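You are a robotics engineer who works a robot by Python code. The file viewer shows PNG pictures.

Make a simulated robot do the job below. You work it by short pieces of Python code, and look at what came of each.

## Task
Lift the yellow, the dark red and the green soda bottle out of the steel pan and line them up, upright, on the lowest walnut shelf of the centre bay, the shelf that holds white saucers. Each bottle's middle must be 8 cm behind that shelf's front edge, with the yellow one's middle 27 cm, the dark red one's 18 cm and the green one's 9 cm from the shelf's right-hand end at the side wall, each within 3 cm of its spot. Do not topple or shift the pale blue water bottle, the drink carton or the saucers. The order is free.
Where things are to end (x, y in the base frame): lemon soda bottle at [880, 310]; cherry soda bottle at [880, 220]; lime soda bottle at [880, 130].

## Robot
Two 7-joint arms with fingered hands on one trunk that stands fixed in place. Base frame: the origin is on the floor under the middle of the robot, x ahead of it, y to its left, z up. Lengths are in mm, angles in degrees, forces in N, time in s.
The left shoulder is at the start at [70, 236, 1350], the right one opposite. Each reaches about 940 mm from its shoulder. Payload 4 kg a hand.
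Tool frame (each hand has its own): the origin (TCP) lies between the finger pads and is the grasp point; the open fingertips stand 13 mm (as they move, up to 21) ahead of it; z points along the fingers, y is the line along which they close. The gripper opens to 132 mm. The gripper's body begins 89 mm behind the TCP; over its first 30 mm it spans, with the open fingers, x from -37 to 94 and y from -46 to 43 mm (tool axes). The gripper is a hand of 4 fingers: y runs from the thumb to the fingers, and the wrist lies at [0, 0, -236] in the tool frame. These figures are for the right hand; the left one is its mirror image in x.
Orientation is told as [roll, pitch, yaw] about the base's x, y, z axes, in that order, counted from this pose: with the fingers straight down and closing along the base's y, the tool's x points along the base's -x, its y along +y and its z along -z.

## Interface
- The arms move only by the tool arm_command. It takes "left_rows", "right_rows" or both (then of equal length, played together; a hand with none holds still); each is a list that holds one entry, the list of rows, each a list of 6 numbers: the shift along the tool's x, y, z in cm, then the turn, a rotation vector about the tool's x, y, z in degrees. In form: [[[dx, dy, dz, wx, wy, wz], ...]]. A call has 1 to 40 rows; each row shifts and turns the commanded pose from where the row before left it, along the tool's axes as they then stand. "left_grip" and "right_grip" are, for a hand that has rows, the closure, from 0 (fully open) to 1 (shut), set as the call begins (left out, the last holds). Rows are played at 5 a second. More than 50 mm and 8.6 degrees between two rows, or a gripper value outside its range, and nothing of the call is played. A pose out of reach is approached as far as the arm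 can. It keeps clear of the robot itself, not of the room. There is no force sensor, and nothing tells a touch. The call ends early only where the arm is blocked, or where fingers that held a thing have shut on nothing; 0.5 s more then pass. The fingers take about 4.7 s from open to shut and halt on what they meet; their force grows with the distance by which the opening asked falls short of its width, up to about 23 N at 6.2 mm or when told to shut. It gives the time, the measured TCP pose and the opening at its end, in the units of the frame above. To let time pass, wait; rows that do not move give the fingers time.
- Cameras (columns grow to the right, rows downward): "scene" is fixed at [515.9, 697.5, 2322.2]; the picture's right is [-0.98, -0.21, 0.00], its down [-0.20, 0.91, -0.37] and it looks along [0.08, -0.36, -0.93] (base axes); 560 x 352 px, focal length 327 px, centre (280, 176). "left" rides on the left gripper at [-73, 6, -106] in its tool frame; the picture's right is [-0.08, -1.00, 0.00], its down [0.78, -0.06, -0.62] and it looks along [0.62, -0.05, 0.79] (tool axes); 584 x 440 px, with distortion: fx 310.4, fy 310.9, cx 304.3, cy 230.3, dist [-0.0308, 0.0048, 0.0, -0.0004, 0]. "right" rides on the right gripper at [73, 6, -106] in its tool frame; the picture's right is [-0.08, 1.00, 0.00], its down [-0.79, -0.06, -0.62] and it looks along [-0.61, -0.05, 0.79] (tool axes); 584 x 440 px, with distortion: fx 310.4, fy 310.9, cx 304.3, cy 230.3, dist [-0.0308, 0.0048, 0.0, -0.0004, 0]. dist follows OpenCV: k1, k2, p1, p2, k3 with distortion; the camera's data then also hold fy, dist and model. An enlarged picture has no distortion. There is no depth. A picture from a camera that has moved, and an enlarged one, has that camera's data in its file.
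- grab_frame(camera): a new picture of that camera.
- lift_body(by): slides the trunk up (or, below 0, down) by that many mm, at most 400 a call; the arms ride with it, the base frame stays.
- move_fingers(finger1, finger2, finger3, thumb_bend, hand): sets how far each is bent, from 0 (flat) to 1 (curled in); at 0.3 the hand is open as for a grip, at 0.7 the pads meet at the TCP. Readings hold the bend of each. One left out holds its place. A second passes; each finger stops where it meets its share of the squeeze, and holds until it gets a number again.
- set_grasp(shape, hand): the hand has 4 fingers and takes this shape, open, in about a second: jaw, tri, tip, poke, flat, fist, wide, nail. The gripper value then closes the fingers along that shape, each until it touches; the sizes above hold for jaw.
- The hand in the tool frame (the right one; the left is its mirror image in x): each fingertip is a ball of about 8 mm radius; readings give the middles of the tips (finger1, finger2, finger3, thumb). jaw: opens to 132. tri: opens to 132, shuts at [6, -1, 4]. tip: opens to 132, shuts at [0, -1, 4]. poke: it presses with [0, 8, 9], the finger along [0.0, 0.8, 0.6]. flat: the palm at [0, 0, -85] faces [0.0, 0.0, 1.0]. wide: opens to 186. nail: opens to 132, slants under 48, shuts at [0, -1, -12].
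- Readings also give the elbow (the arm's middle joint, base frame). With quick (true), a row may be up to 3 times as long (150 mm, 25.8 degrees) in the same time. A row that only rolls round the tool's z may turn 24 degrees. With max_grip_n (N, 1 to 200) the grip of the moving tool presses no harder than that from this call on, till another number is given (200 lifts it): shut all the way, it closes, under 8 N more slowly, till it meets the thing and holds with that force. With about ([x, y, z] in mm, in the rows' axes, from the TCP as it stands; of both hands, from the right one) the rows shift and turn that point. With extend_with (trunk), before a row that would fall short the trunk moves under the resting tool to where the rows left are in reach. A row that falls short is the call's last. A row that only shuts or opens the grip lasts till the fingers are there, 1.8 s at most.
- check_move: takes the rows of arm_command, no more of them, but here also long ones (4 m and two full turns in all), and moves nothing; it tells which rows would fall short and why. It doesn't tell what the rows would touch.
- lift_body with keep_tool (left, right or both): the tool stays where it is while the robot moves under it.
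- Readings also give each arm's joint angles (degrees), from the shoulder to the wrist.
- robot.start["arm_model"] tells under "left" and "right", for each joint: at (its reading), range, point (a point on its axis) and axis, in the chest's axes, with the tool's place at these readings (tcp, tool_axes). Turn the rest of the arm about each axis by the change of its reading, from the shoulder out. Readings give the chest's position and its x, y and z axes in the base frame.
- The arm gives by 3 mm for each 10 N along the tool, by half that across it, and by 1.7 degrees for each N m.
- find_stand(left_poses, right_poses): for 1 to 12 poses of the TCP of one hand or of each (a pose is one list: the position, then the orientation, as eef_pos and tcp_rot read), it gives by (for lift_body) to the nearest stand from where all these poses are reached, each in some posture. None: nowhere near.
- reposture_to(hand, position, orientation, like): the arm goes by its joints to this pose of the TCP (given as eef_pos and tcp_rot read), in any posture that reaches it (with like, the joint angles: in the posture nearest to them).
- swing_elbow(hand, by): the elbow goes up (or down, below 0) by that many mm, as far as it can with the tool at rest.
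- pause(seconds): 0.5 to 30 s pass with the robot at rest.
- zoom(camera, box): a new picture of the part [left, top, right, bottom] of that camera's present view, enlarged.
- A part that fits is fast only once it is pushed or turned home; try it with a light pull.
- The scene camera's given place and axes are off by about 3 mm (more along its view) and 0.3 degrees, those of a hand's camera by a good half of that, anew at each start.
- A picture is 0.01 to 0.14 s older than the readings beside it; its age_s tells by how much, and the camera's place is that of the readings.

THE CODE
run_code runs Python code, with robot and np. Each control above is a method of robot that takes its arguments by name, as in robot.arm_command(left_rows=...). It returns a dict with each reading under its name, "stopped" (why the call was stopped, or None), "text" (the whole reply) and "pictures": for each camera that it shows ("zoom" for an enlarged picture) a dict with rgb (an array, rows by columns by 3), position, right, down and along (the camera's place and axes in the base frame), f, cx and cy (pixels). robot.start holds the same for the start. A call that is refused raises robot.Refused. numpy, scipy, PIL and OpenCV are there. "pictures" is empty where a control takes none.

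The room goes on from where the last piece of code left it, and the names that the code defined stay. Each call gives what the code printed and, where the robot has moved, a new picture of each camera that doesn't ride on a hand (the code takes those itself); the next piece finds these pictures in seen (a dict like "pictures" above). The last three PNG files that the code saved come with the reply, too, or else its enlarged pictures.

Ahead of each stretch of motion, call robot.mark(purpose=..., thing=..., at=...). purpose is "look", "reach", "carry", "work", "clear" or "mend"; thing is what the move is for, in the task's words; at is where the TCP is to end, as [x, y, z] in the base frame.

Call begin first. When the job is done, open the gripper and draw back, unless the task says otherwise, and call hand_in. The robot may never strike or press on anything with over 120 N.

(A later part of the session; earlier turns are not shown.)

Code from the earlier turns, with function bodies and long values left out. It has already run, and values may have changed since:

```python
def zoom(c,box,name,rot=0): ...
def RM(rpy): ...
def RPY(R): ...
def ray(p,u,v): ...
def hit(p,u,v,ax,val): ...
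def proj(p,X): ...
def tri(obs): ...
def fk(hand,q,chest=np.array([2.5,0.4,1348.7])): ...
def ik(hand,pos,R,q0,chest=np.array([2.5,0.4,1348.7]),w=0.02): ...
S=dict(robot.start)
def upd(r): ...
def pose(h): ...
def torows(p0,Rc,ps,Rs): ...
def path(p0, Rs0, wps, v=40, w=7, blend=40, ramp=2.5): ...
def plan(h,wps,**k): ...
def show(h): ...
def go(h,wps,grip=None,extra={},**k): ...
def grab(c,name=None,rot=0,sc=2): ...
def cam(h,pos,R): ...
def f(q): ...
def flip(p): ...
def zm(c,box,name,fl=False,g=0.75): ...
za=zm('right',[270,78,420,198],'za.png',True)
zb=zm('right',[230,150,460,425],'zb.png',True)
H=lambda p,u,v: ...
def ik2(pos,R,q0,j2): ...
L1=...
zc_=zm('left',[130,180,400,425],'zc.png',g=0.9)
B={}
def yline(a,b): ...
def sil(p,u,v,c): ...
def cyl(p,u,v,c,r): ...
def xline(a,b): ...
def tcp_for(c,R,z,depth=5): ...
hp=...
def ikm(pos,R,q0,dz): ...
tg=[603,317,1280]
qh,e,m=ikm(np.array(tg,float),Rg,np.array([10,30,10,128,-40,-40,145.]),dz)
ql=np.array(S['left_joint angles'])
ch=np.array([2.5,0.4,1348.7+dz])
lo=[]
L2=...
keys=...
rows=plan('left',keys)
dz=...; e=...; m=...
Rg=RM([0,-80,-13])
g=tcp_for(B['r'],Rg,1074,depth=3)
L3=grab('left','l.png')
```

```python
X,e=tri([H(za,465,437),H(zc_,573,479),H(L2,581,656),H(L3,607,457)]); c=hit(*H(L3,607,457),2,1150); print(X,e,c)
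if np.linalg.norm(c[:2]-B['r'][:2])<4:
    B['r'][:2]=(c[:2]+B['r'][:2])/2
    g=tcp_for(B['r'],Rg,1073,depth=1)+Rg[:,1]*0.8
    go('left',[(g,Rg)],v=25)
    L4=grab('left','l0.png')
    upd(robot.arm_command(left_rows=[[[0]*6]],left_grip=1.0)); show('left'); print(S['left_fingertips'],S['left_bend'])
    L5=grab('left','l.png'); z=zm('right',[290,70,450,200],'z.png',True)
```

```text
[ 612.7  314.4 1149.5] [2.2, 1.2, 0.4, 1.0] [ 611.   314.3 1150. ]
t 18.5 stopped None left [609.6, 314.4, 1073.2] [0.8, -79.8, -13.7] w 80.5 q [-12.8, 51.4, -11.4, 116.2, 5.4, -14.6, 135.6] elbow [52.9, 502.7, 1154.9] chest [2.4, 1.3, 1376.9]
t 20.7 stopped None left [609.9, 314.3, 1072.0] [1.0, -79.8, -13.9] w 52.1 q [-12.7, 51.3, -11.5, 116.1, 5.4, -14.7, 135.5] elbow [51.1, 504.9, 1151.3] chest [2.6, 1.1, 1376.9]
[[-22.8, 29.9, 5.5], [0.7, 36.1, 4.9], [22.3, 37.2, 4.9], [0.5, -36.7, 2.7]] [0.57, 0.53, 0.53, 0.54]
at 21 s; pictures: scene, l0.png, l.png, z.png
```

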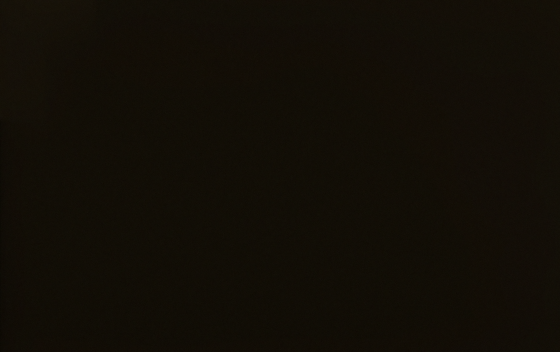

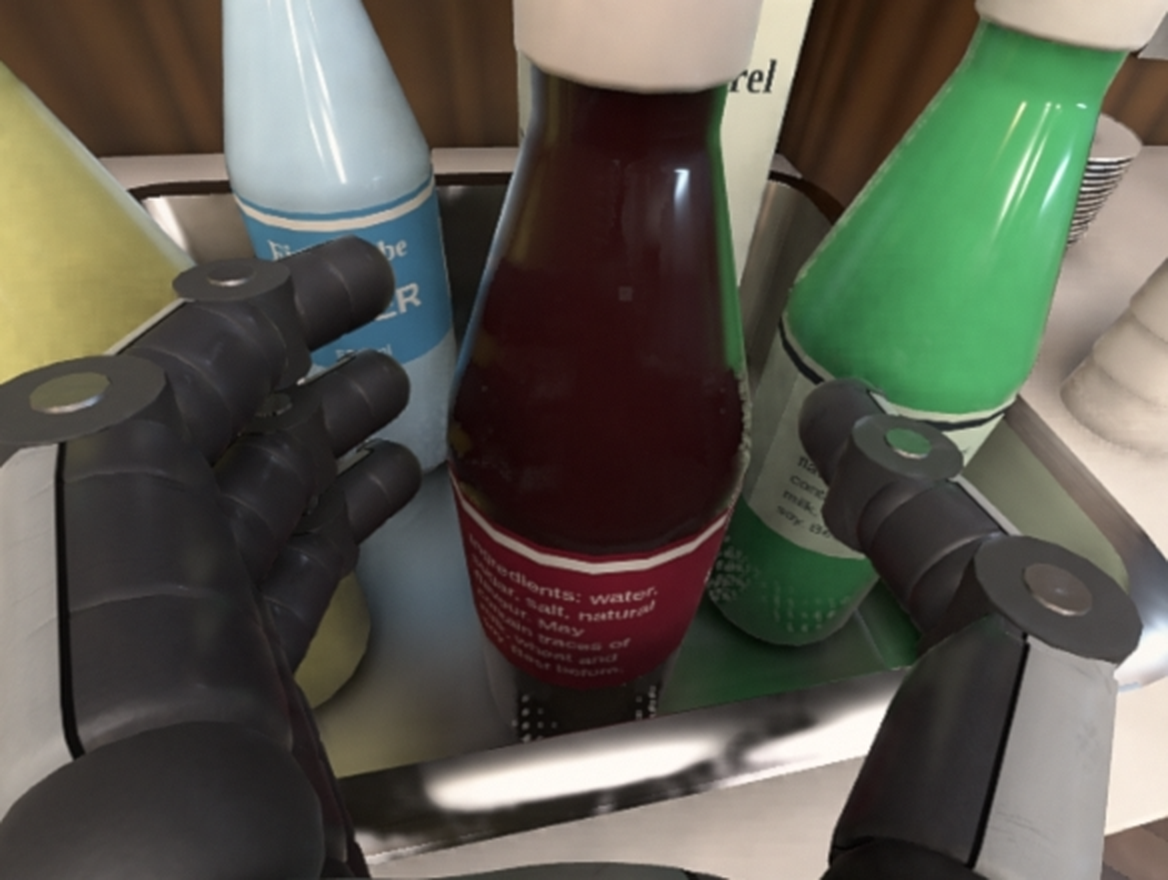

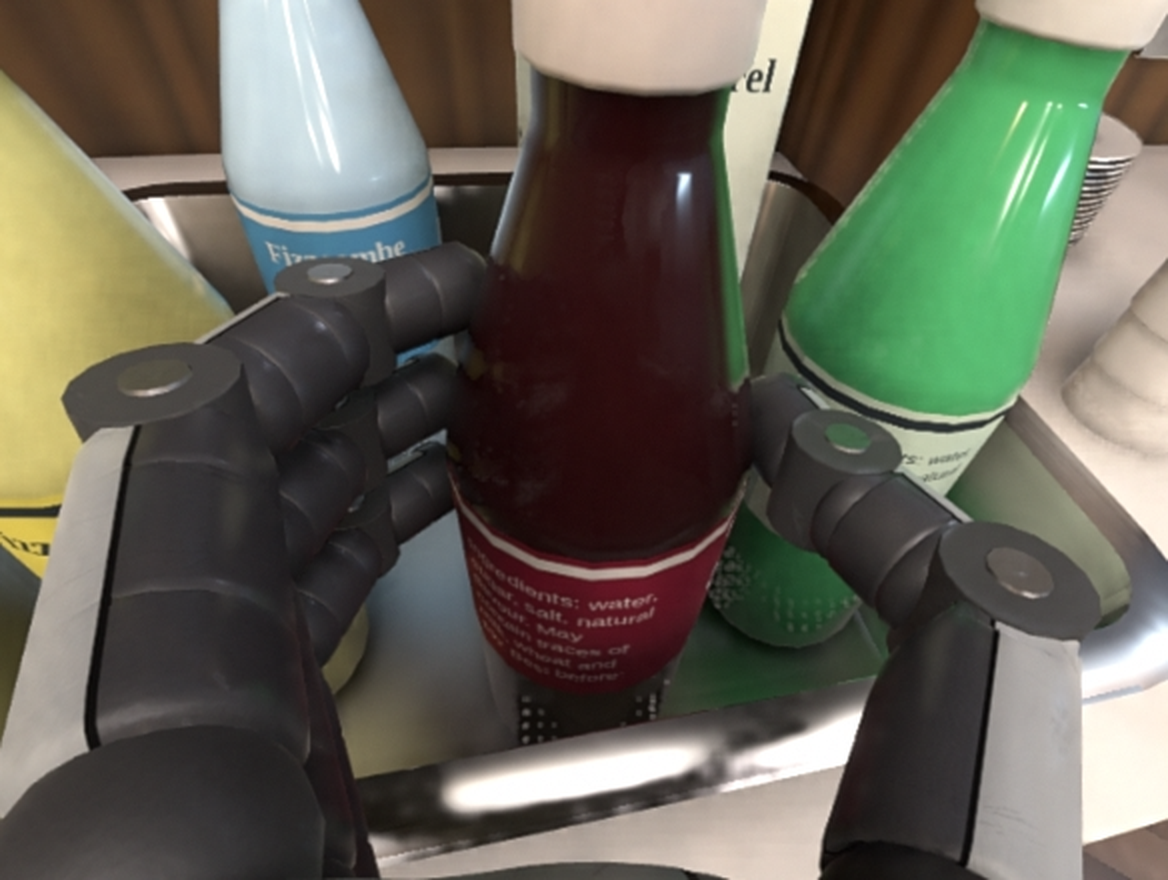

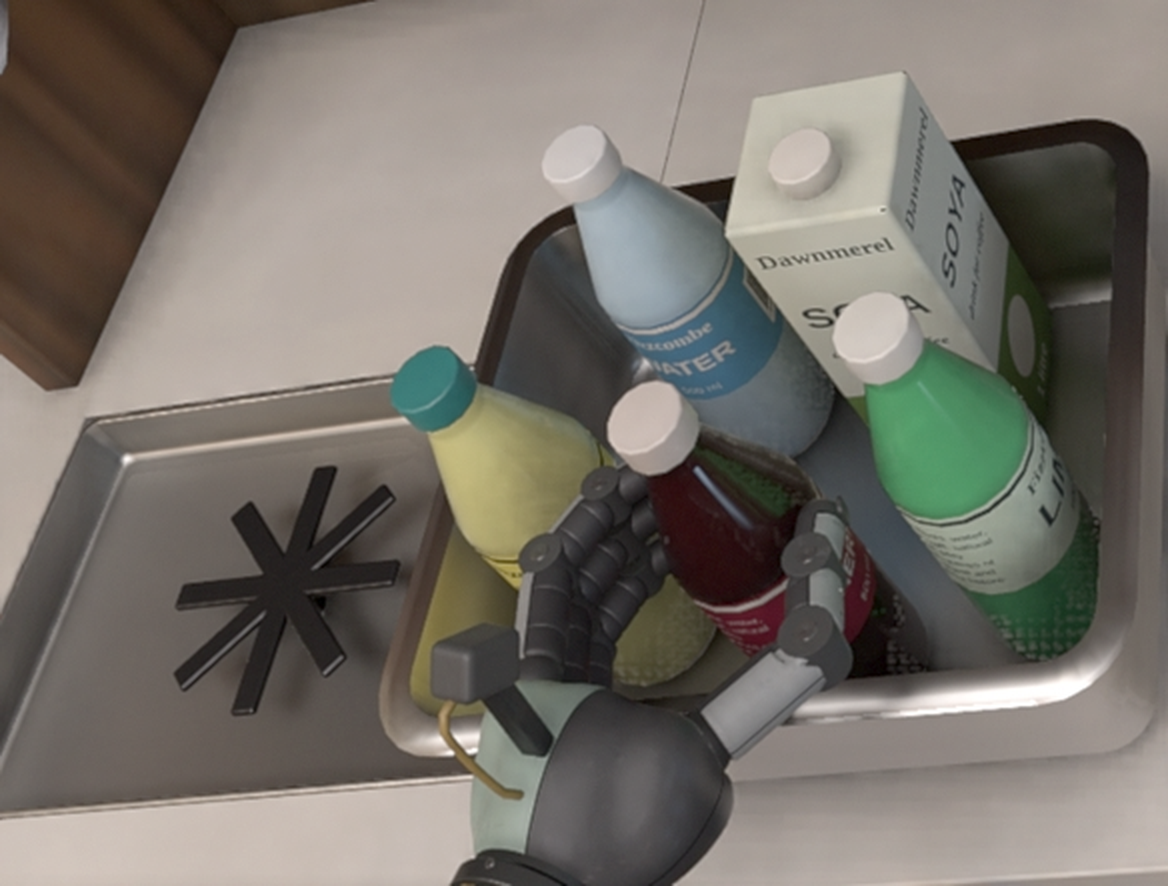

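```python
Rp=RM([0,-80,-5])
g0=np.array(S['left_eef_pos'])
keys=[(g+[0,0,120],Rg),(g+[0,0,245],Rp),(np.array([745,235,1500.]),Rp),(np.array([890,220,1490.]),Rp),(np.array([890,220,1468.]),Rp)]
t=robot.check_move(left_rows=[plan('left',keys)])['text']; print(t)
q=np.array(S['left_joint angles']); ps,Rs=path(*pose('left'),keys)
for i,(p,R) in enumerate(zip(ps,Rs)):
    q,e,m=ikm(p,R,q,28)
    if i%2==0: print(p,q,round(e,1),round(m))
if 'fall short' not in t:
    robot.mark(purpose='carry',thing='dark red soda bottle',at=[890,220,1468])
    go('left',[(g+[0,0,150],RM([0,-80,-10]))],v=32)
    print(S['left_fingertips'])
    L6=grab('left','l.png'); z=zm('right',[290,70,480,230],'z.png',True)
```

```text
left hand would fall short: row 10 (row 10: joint 5, 7 at its end (1 is at the shoulder); short by 40.0 mm and 1.0 degrees; another posture of the arm reaches the last pose; with extend_with the robot looks for a place from which the rows are in reach)
left fingertips at the last pose, as now bent (base frame): [[900.0, 251.0, 1492.0], [897.0, 257.0, 1469.0], [893.0, 259.0, 1447.0], [889.0, 186.0, 1470.0]]
[ 610.   314.5 1088. ] [ -8.6  13.1  21.  116.3 -36.5 -20.6 116. ] 0.0 28
[ 610.6  315.1 1159.7] [ -1.   10.9  27.7 123.  -50.2 -29.9 125.4] 0.0 21
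[ 610.9  315.5 1239.5] [  6.1  19.5  25.4 129.9 -55.3 -39.4 143.3] 0.1 14
[ 616.8  311.9 1316.7] [ 20.5  26.9  20.2 132.8 -68.2 -51.1 165.5] 0.8 6
[ 656.2  288.3 1379.5] [ 39.8  19.6  15.9 124.2 -83.7 -59.9 172. ] 3.4 0
[ 700.7  261.5 1440. ] [ 53.7  16.6   8.8 112.6 -84.  -66.2 172. ] 3.0 0
[ 749.8  237.2 1491.9] [ 60.5   1.7  13.3 101.6 -61.5 -77.7 137.9] 0.2 17
[ 824.8  226.7 1494.5] [ 65.6  14.7  -6.4  86.3 -41.3 -63.1 137.5] 0.0 32
[ 889.4  220.1 1483.4] [ 71.4  15.7 -16.   70.6 -29.2 -52.5 132. ] 0.0 39
at 21 s; pictures: scene
```

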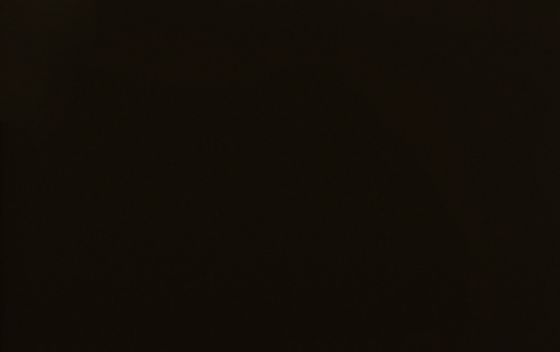

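```python
for dz in (28,105):
  for p in ([611,315,1240],[615,312,1320],[660,288,1380],[705,262,1440],[750,237,1495],[680,300,1330],[740,270,1400],[640,240,1350],[700,200,1440]):
    out=[]
    for yw in (-30,-20,-10,0,10,20):
        best=(-9,0)
        for q0 in ([30,25,15,120,-60,-45,150.],[35,20,-20,125,40,-70,80.]):
            q,e,m=ikm(np.array(p,float),RM([0,-80,yw]),np.array(q0),dz)
            if e<1 and m>best[0]: best=(round(m),round(q[4]))
        out.append(best)
    print(dz,p,out)
for yw in (-20,-13):
    Rp=RM([0,-80,yw])
    keys=[(g+[0,0,120],Rg),(g+[0,0,245],Rp),(np.array([745,245,1500.]),Rp),(np.array([890,220,1490.]),Rp),(np.array([890,220,1468.]),Rp)]
    print(yw,robot.check_move(left_rows=[plan('left',keys)])['text'])
```

```text
28 [611, 315, 1240] [(22, -57), (19, -57), (14, -55), (10, -40), (10, 41), (12, 59)]
28 [615, 312, 1320] [(10, -64), (6, -66), (4, -68), (-9, 0), (8, 48), (7, 37)]
28 [660, 288, 1380] [(6, -68), (1, -71), (0, 65), (9, 59), (14, -32), (4, 9)]
28 [705, 262, 1440] [(5, -71), (1, -75), (5, 61), (13, -57), (10, 34), (3, 1)]
28 [750, 237, 1495] [(8, -72), (7, -75), (14, -67), (16, -54), (13, 57), (4, 2)]
28 [680, 300, 1330] [(15, -62), (14, -64), (17, -64), (21, -49), (20, 32), (14, 70)]
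28 [740, 270, 1400] [(15, -65), (15, -67), (18, -66), (27, -44), (23, 47), (11, 54)]
28 [640, 240, 1350] [(5, -67), (1, -70), (2, 72), (12, -56), (11, 10), (-2, 23)]
28 [700, 200, 1440] [(2, -73), (-1, 64), (6, 57), (12, -46), (6, -2), (-3, 6)]
105 [611, 315, 1240] [(30, -49), (24, -50), (19, -46), (16, -19), (16, 53), (18, 53)]
105 [615, 312, 1320] [(22, -57), (19, -57), (14, -55), (11, -39), (10, 39), (13, 60)]
105 [660, 288, 1380] [(16, -61), (16, -62), (20, -61), (16, -40), (16, 38), (15, 69)]
105 [705, 262, 1440] [(13, -65), (13, -67), (18, -66), (25, -42), (24, 56), (7, 20)]
105 [750, 237, 1495] [(14, -66), (15, -68), (21, -63), (24, -39), (22, 56), (8, 13)]
105 [680, 300, 1330] [(26, -55), (28, -54), (25, -50), (21, -25), (21, 22), (25, 57)]
105 [740, 270, 1400] [(23, -59), (26, -58), (34, -50), (31, -24), (31, 30), (18, 58)]
105 [640, 240, 1350] [(19, -59), (18, -59), (14, -53), (12, -2), (14, 59), (13, 71)]
105 [700, 200, 1440] [(12, -66), (13, -68), (25, -58), (22, -23), (12, 50), (5, 79)]
-20 every row is in reach
left fingertips at the last pose, as now bent (base frame): [[907.0, 247.0, 1492.0], [905.0, 254.0, 1470.0], [902.0, 256.0, 1447.0], [879.0, 187.0, 1470.0]]
-13 every row is in reach
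left fingertips at the last pose, as now bent (base frame): [[904.0, 249.0, 1492.0], [901.0, 256.0, 1469.0], [898.0, 257.0, 1447.0], [883.0, 186.0, 1470.0]]
at 21 s; pictures: scene
```

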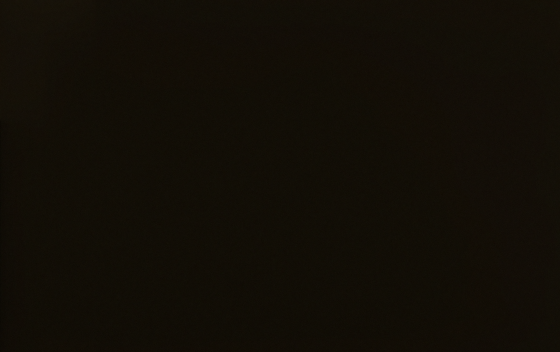

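```python
robot.mark(purpose='carry',thing='dark red soda bottle',at=[890,220,1468])
go('left',[(g+[0,0,160],RM([0,-80,-15]))],v=32)
print(S['left_fingertips'])
L6=grab('left','l.png'); z=zm('right',[290,70,480,230],'z.png',True)
```

```text
t 22.6 stopped None left [611.3, 316.3, 1234.1] [-1.5, -80.1, -13.5] w 52.2 q [-11.1, 68.6, 4.7, 129.5, -9.8, -25.1, 161.9] elbow [77.8, 560.5, 1252.2] chest [3.5, 1.6, 1378.4]
[[-22.8, 29.9, 5.5], [0.7, 36.1, 4.9], [22.3, 37.2, 4.9], [0.5, -36.7, 2.7]]
at 23 s; pictures: scene, l.png, z.png
```

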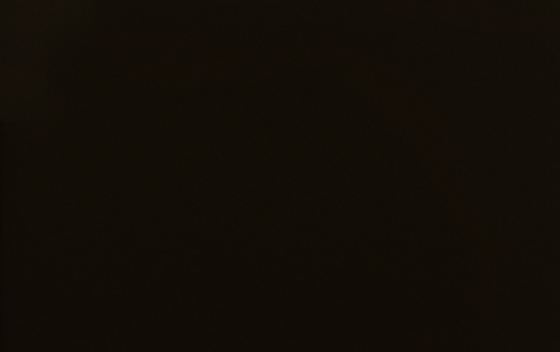

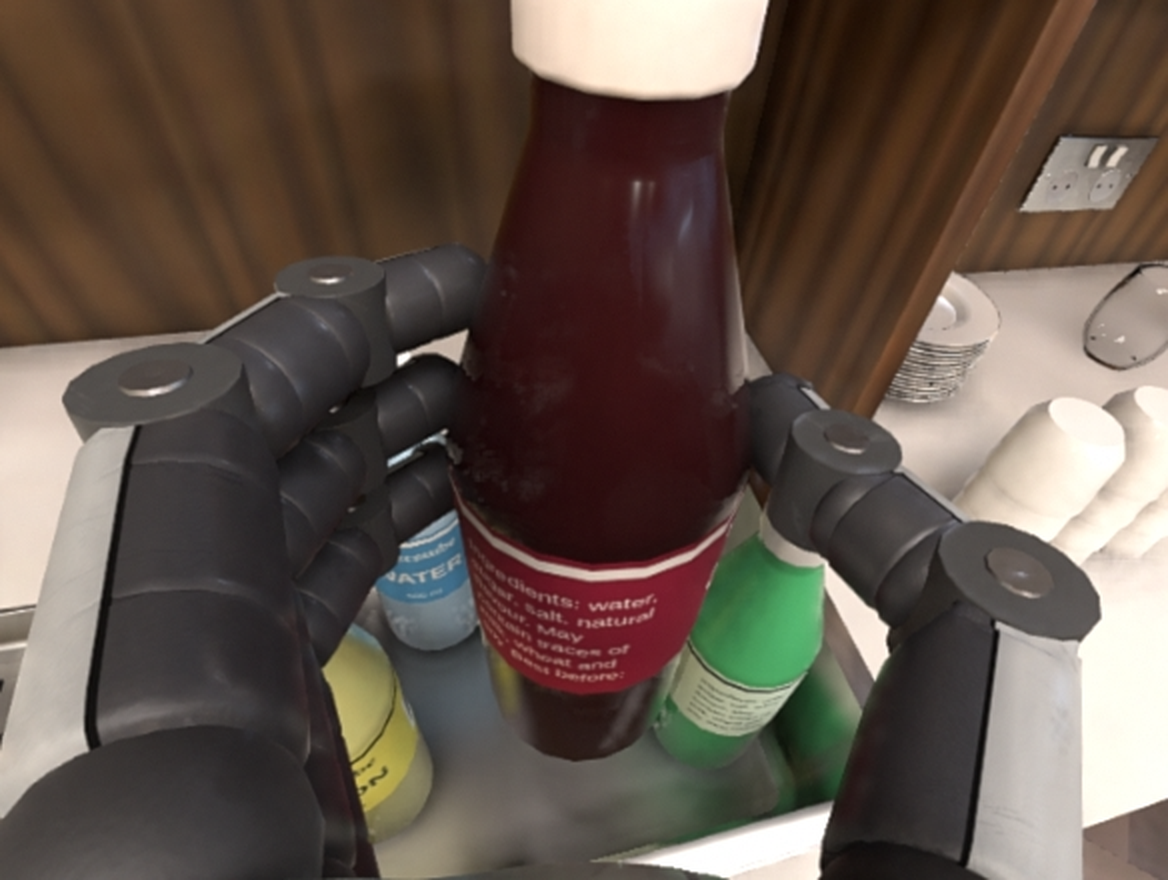

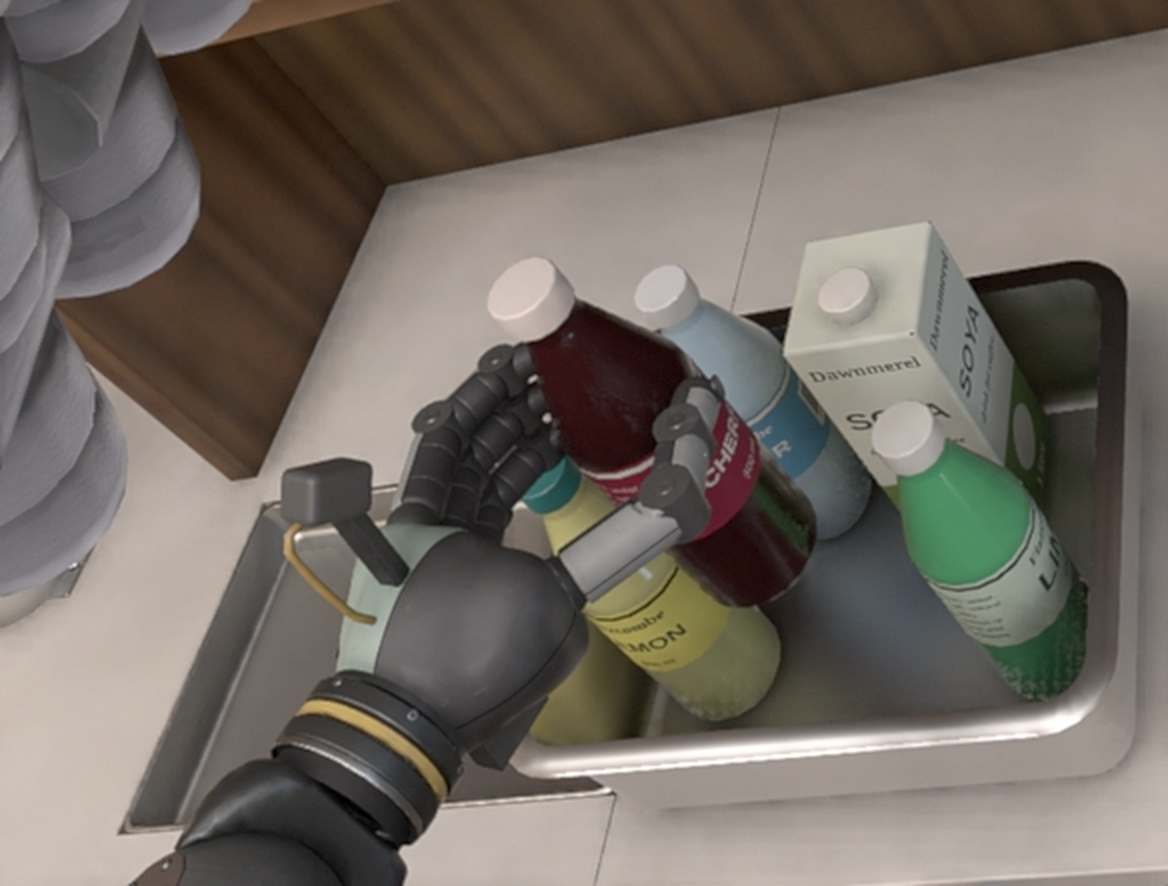

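```python
def ok(keys,**k):
    t=robot.check_move(left_rows=[plan('left',keys,**k)])['text']; print(t.split('\n')[0]); return 'fall short' not in t
Rp=RM([0,-80,-15])
keys=[([615,314,1290],RM([0,-80,-18])),([728,283,1365],RM([0,-80,-18])),([758,254,1497],Rp)]
if ok(keys+[([890,220,1487],Rp),([890,220,1468],Rp)]):
    go('left',keys)
    L7=grab('left','l.png'); zr7=zm('right',[240,150,470,400],'z.png',True); zl7=zm('left',[400,60,584,260],'zl.png')
```

```text
every row is in reach
t 25.2 stopped None left [756.4, 255.5, 1496.8] [-0.5, -80.0, -14.7] w 52.2 q [67.8, 32.9, -9.7, 96.0, -69.9, -43.1, 171.5] elbow [352.4, 421.6, 1294.4] chest [4.3, -0.1, 1377.7]
at 25 s; pictures: scene, l.png, z.png, zl.png
```

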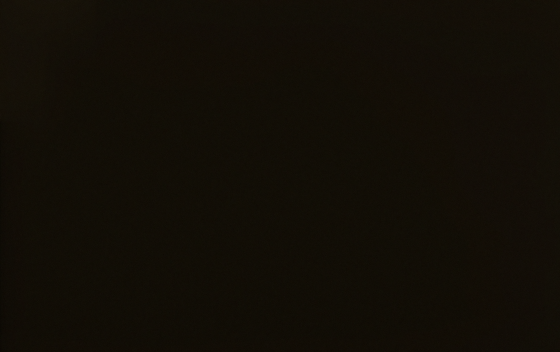

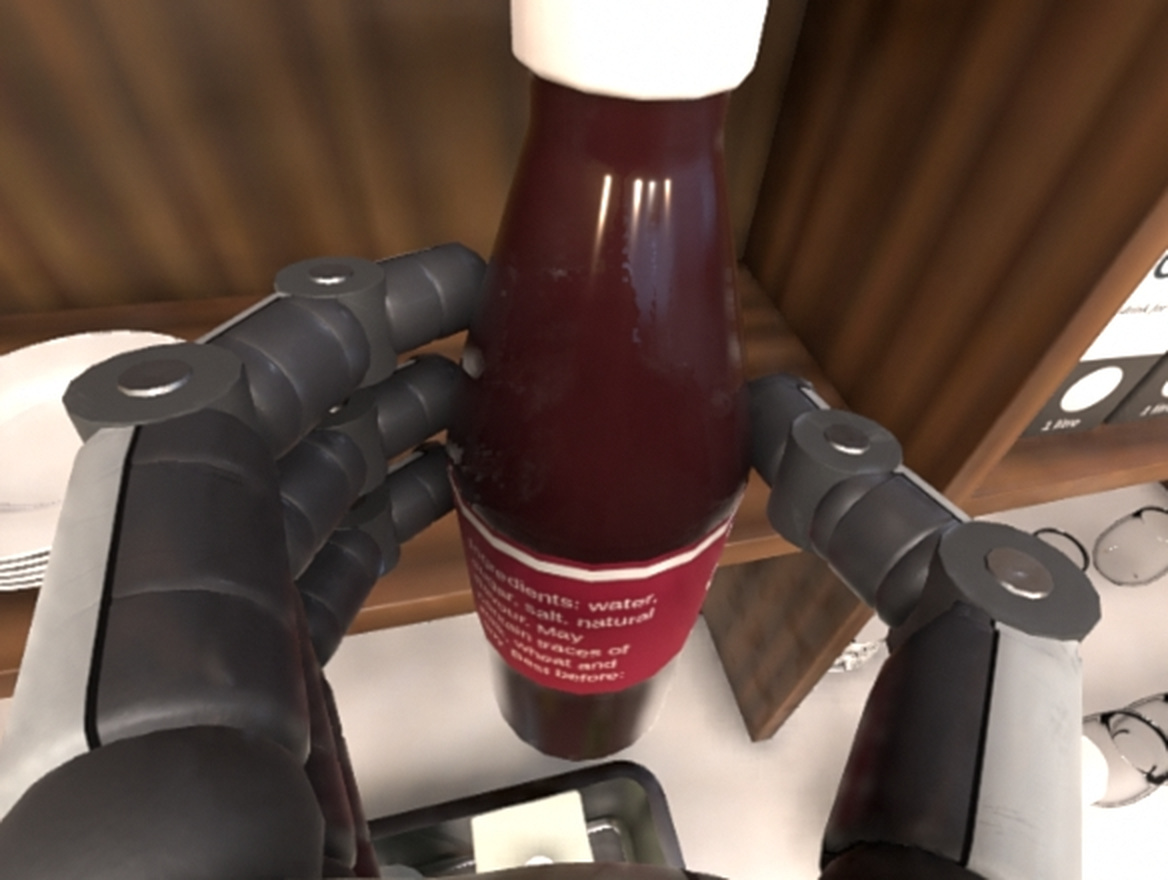

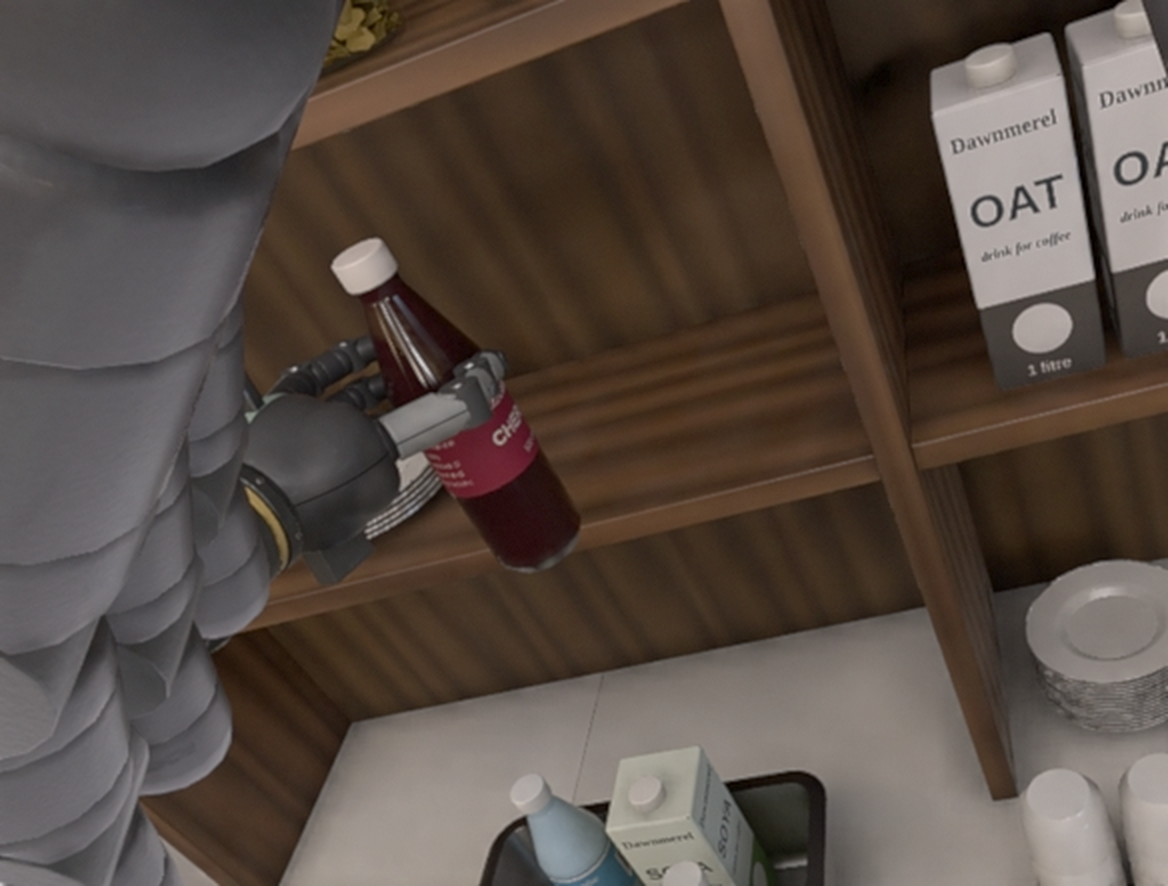

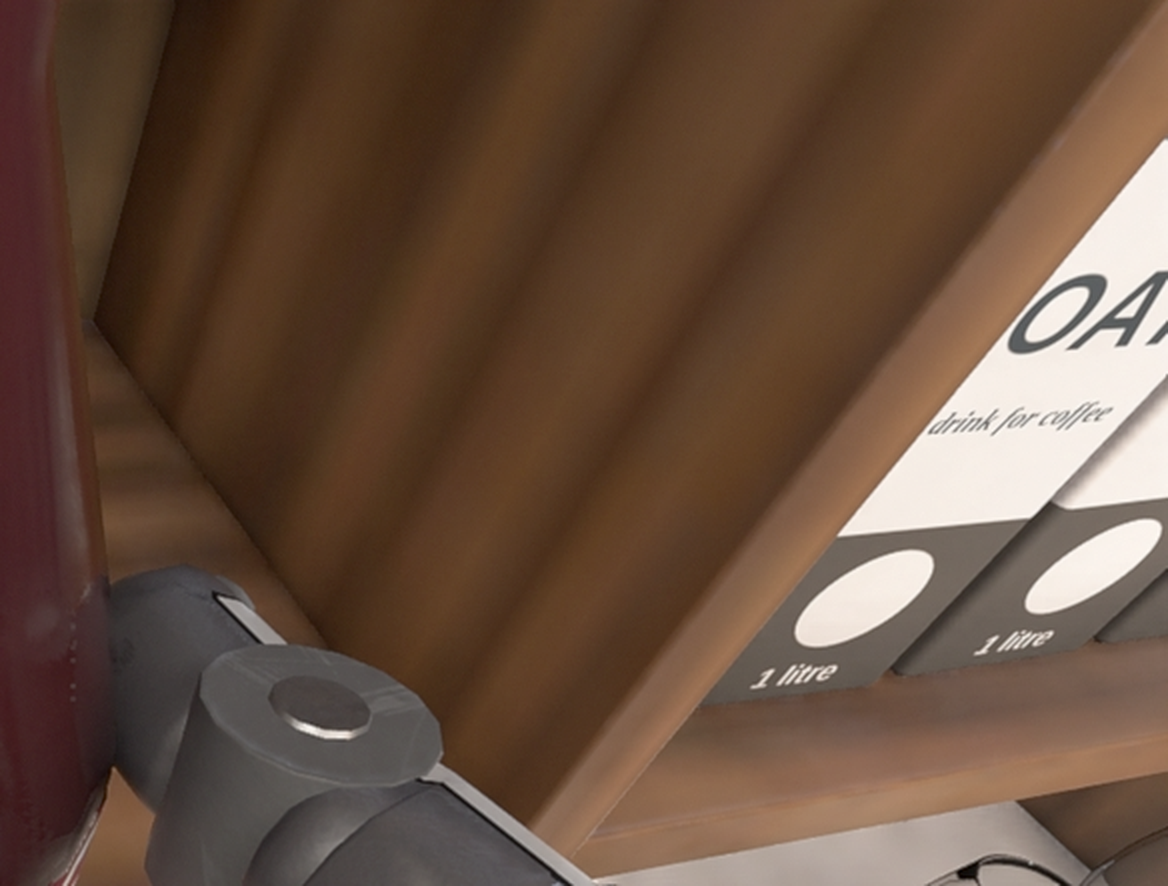

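```python
print('bottom edge L1/L7',yline(H(L1,720,69),H(L7,420,620)),'L2/L7',yline(H(L2,800,19),H(L7,420,620)), yline(H(L1,1000,100),H(L7,760,559)))
print('top edge',yline(H(L1,720,17),H(L7,420,598)),yline(H(L1,1000,48),H(L7,750,537)))
print('foot',tri([H(L1,841,515),H(L2,826,497),H(L7,753,742)]),tri([H(zr7,992,799),H(L7,753,742)]))
print('oat base',tri([H(zr7,1106,367),H(zl7,879,683)]),tri([H(zr7,1124,358),H(zl7,899,675)]),tri([H(zr7,1042,328),H(zl7,864,598)]))
print('back corner',hit(*H(zl7,93,320),2,1327))
print('upper',hit(*H(zr7,450,92),0,823))
zl8=zm('left',[150,240,420,400],'zl.png'); zr8=zm('right',[340,225,400,270],'z.png',True)
```

```text
bottom edge L1/L7 (array([ 823.8,  239.6, 1307.6]), array([ 823.8,  315.7, 1307.6])) L2/L7 (array([ 824.3,  185.5, 1306.6]), array([ 824.3,  315.8, 1306.6])) (array([ 822.8,  102.2, 1307.5]), array([ 822.8,  136.6, 1307.5]))
top edge (array([ 823.2,  244.2, 1328.6]), array([ 823.2,  312.7, 1328.6])) (array([ 825. ,  113.6, 1328.2]), array([ 825. ,  147.3, 1328.2]))
foot (array([820.7,  40.7, 940.4]), [1.1, 0.6, 0.7]) (array([820.1,  40.8, 942.9]), [0.1, 0.1])
oat base (array([ 855.7, -114.2, 1330.7]), [1.5, 1.5]) (array([ 859.1, -125.9, 1330.4]), [0.3, 0.3]) (array([ 858.3,  -79.9, 1368.1]), [0.5, 0.5])
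back corner [1087.    41.6 1327. ]
upper [ 823.   193.7 1619.8]
at 25 s; pictures: zl.png, z.png
```

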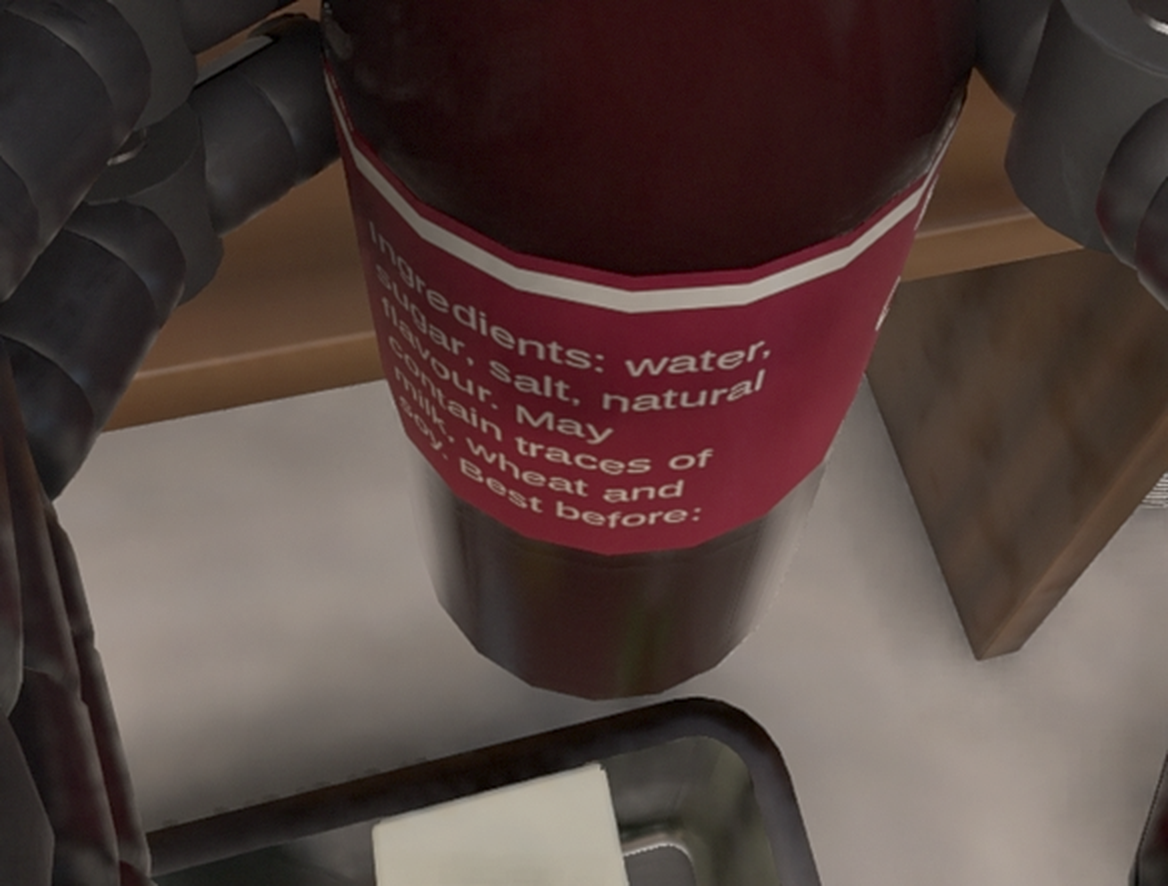

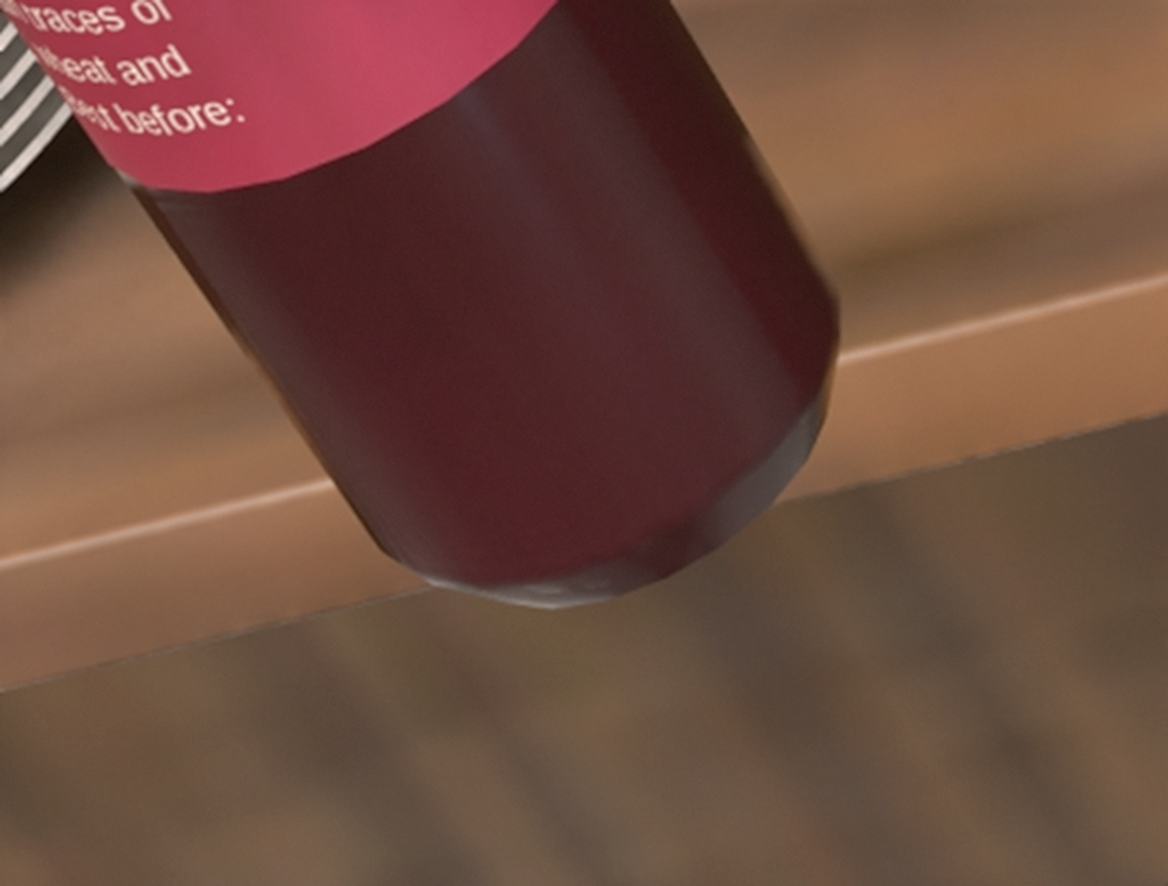

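```python
pc,Rc=pose('left'); c=pc+Rc[:,2]*1.5
print('tcp',pc,'cap',sil(*H(zr7,358,254),c),'bottom outer',cyl(*H(zr8,640,555),c,31.5),'bottom inner',cyl(*H(zr8,655,583),c,28),cyl(*H(zr8,655,583),c,26))
print('sil',[sil(*H(zr8,*uv),c) for uv in [(838,300),(385,555),(672,0),(130,185)]])
print('label bottom',cyl(*H(zr8,380,140),c,31.8))
print('top edge',yline(H(L1,720,17),H(zl8,250,353)),yline(H(zr8,1000,320),H(zl8,250,353)),'bottom',yline(H(zr8,1000,452),H(zl8,250,404)))
```

```text
tcp [ 756.4  255.5 1496.8] cap (np.float64(0.2), np.float64(1576.5)) bottom outer [ 729.   242.5 1374.1] bottom inner [ 731.9  244.6 1367.6] [ 733.6  245.7 1366.4]
sil [(np.float64(30.9), np.float64(1371.7)), (np.float64(29.1), np.float64(1373.4)), (np.float64(31.9), np.float64(1416.1)), (np.float64(29.7), np.float64(1429.9))]
label bottom [ 728.8  242.  1434.8]
top edge (array([ 822.5,  244.3, 1328.8]), array([ 822.5,  315.5, 1328.8])) (array([ 822.2,  236. , 1329.3]), array([ 822.2,  315.4, 1329.3])) bottom (array([ 820.9,  244.8, 1310. ]), array([ 820.9,  318.3, 1310. ]))
at 25 s; pictures: none, as the robot has not moved
```

```python
Rp=RM([0,-80,-13]); pr_=tcp_for(np.array([893,225.]),Rp,1459.5,depth=1.5)
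robot.mark(purpose='carry',thing='dark red soda bottle',at=[float(x) for x in pr_])
def place_rows(keys,fin,R,**k):
    p0,Rc=pose('left'); ps,Rs=path(p0,Rc,keys,**k)
    for f_ in (0.55,0.85,1.0): ps.append(np.array(keys[-1][0],float)*(1-f_)+fin*f_); Rs.append(R)
    return torows(p0,Rc,ps,Rs)
rows=place_rows([(pr_+[-12,3,22],Rp),(pr_+[0,0,11],Rp)],pr_,Rp,v=34)
upd(robot.arm_command(left_rows=[rows])); show('left'); print(S['left_fingertips'])
L8=grab('left','l.png'); z=zm('right',[280,215,440,370],'z.png',True)
```

```text
t 28.0 stopped None left [891.2, 223.8, 1462.2] [-0.2, -80.2, -12.9] w 52.2 q [72.0, 22.8, -20.2, 69.6, -40.0, -39.6, 142.8] elbow [389.8, 360.8, 1307.1] chest [6.4, 0.8, 1378.8]
[[-22.8, 29.9, 5.5], [0.7, 36.1, 4.9], [22.3, 37.2, 4.9], [0.5, -36.7, 2.7]]
at 28 s; pictures: scene, l.png, z.png
```

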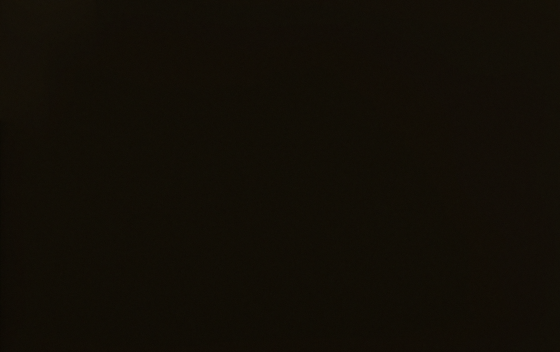

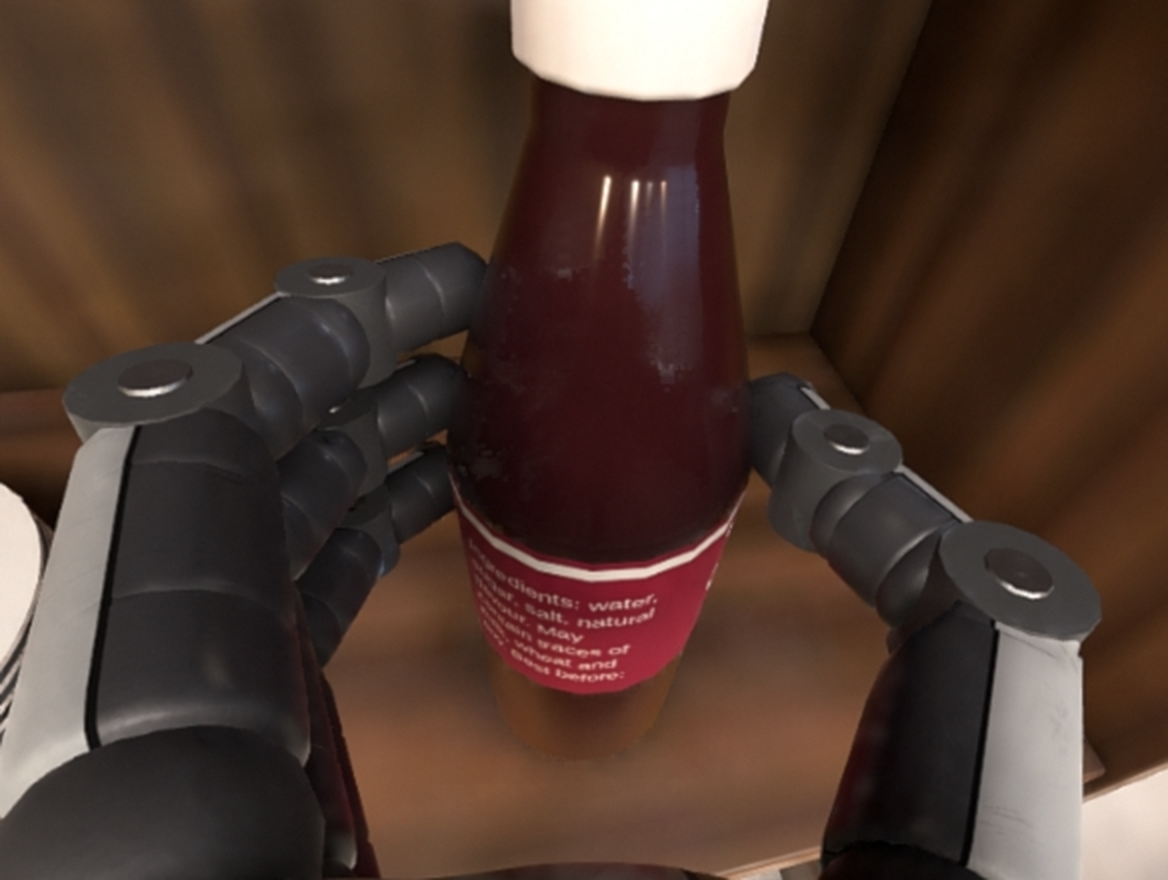

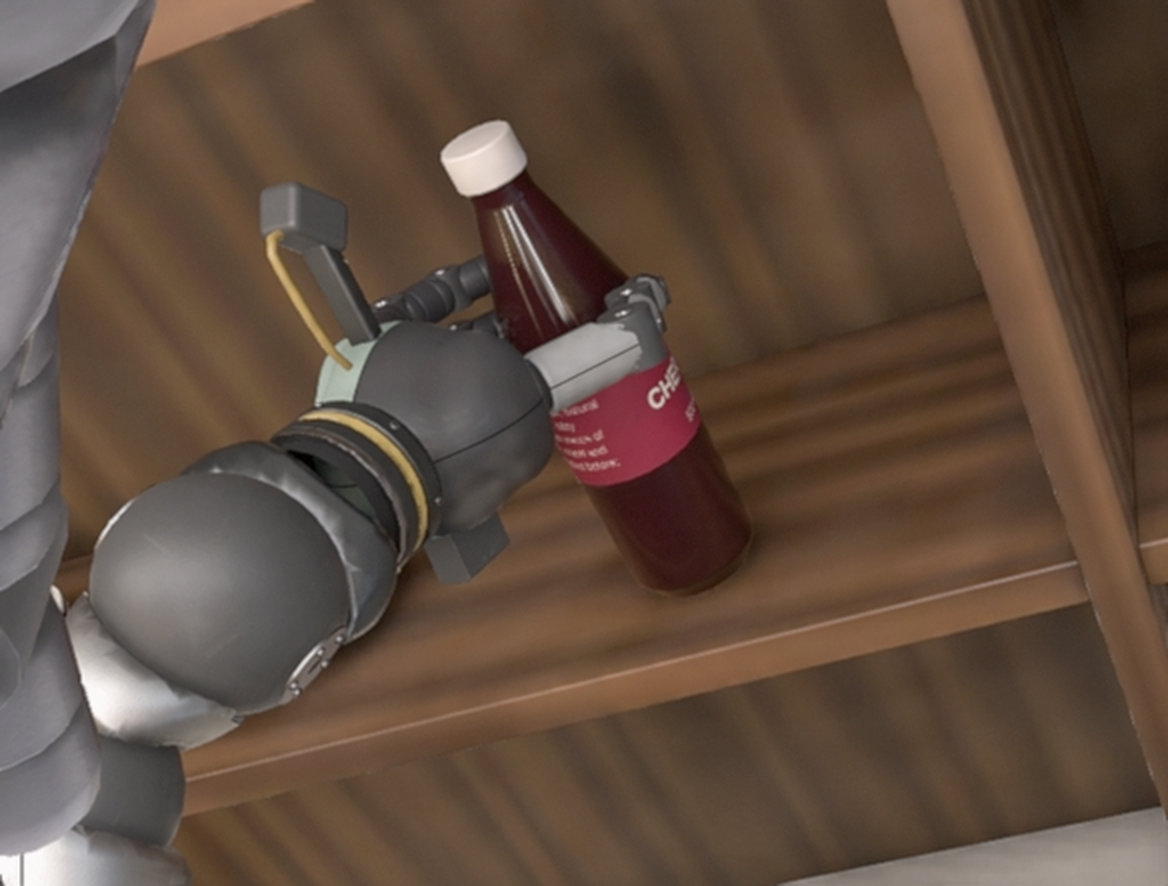

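```python
p0,Rc=pose('left')
upd(robot.arm_command(left_rows=[torows(p0,Rc,[p0+[0,0,-2.5]],[Rc])])); show('left')
Lx=grab('left')
Rg2=RM([0,-80,-13]); gg=tcp_for(B['g'],Rg2,1073,depth=1.5)+Rg2[:,1]*0.5
back=np.array([775,251,1462.])
robot.mark(purpose='clear',thing='dark red soda bottle',at=[float(x) for x in back])
upd(robot.arm_command(left_rows=[[[0]*6]],left_grip=0.32)); show('left')
L9=grab('left','l.png'); z=zm('right',[280,215,440,370],'z.png',True)
keys=[(back,Rp),([735,250,1340],RM([0,-80,-18])),(gg+[0,0,150],Rg2),(gg,Rg2)]
ok(keys)
for yw1,yw2,yw3 in [(-18,-15,10),(-18,0,10),(-10,0,8),(0,5,8),(8,8,8)]:
    k2=[(gg+[0,0,120],Rg2),(gg+[4,0,220],RM([0,-80,yw1])),([750,170,1365],RM([0,-80,yw2])),([770,135,1490],RM([0,-80,(yw2+yw3)/2])),([891,129,1475],RM([0,-80,yw3]))]
    print(yw1,yw2,yw3,len(plan('left',keys+k2,v=45))); ok(keys+k2,v=45)
```

```text
t 28.6 stopped None left [890.6, 223.8, 1461.0] [-0.1, -80.3, -13.1] w 52.2 q [71.8, 22.9, -20.1, 69.8, -39.9, -39.5, 142.8] elbow [386.2, 362.1, 1304.2] chest [6.1, 0.6, 1378.7]
t 31.0 stopped None left [891.4, 225.0, 1458.5] [0.0, -80.2, -13.2] w 89.8 q [71.7, 22.8, -20.2, 69.5, -39.7, -39.3, 142.5] elbow [388.5, 360.9, 1304.0] chest [5.0, -0.1, 1377.4]
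every row is in reach
-18 -15 10 28
every row is in reach
-18 0 10 28
every row is in reach
-10 0 8 28
every row is in reach
0 5 8 28
every row is in reach
8 8 8 29
every row is in reach
at 31 s; pictures: scene, l.png, z.png
```

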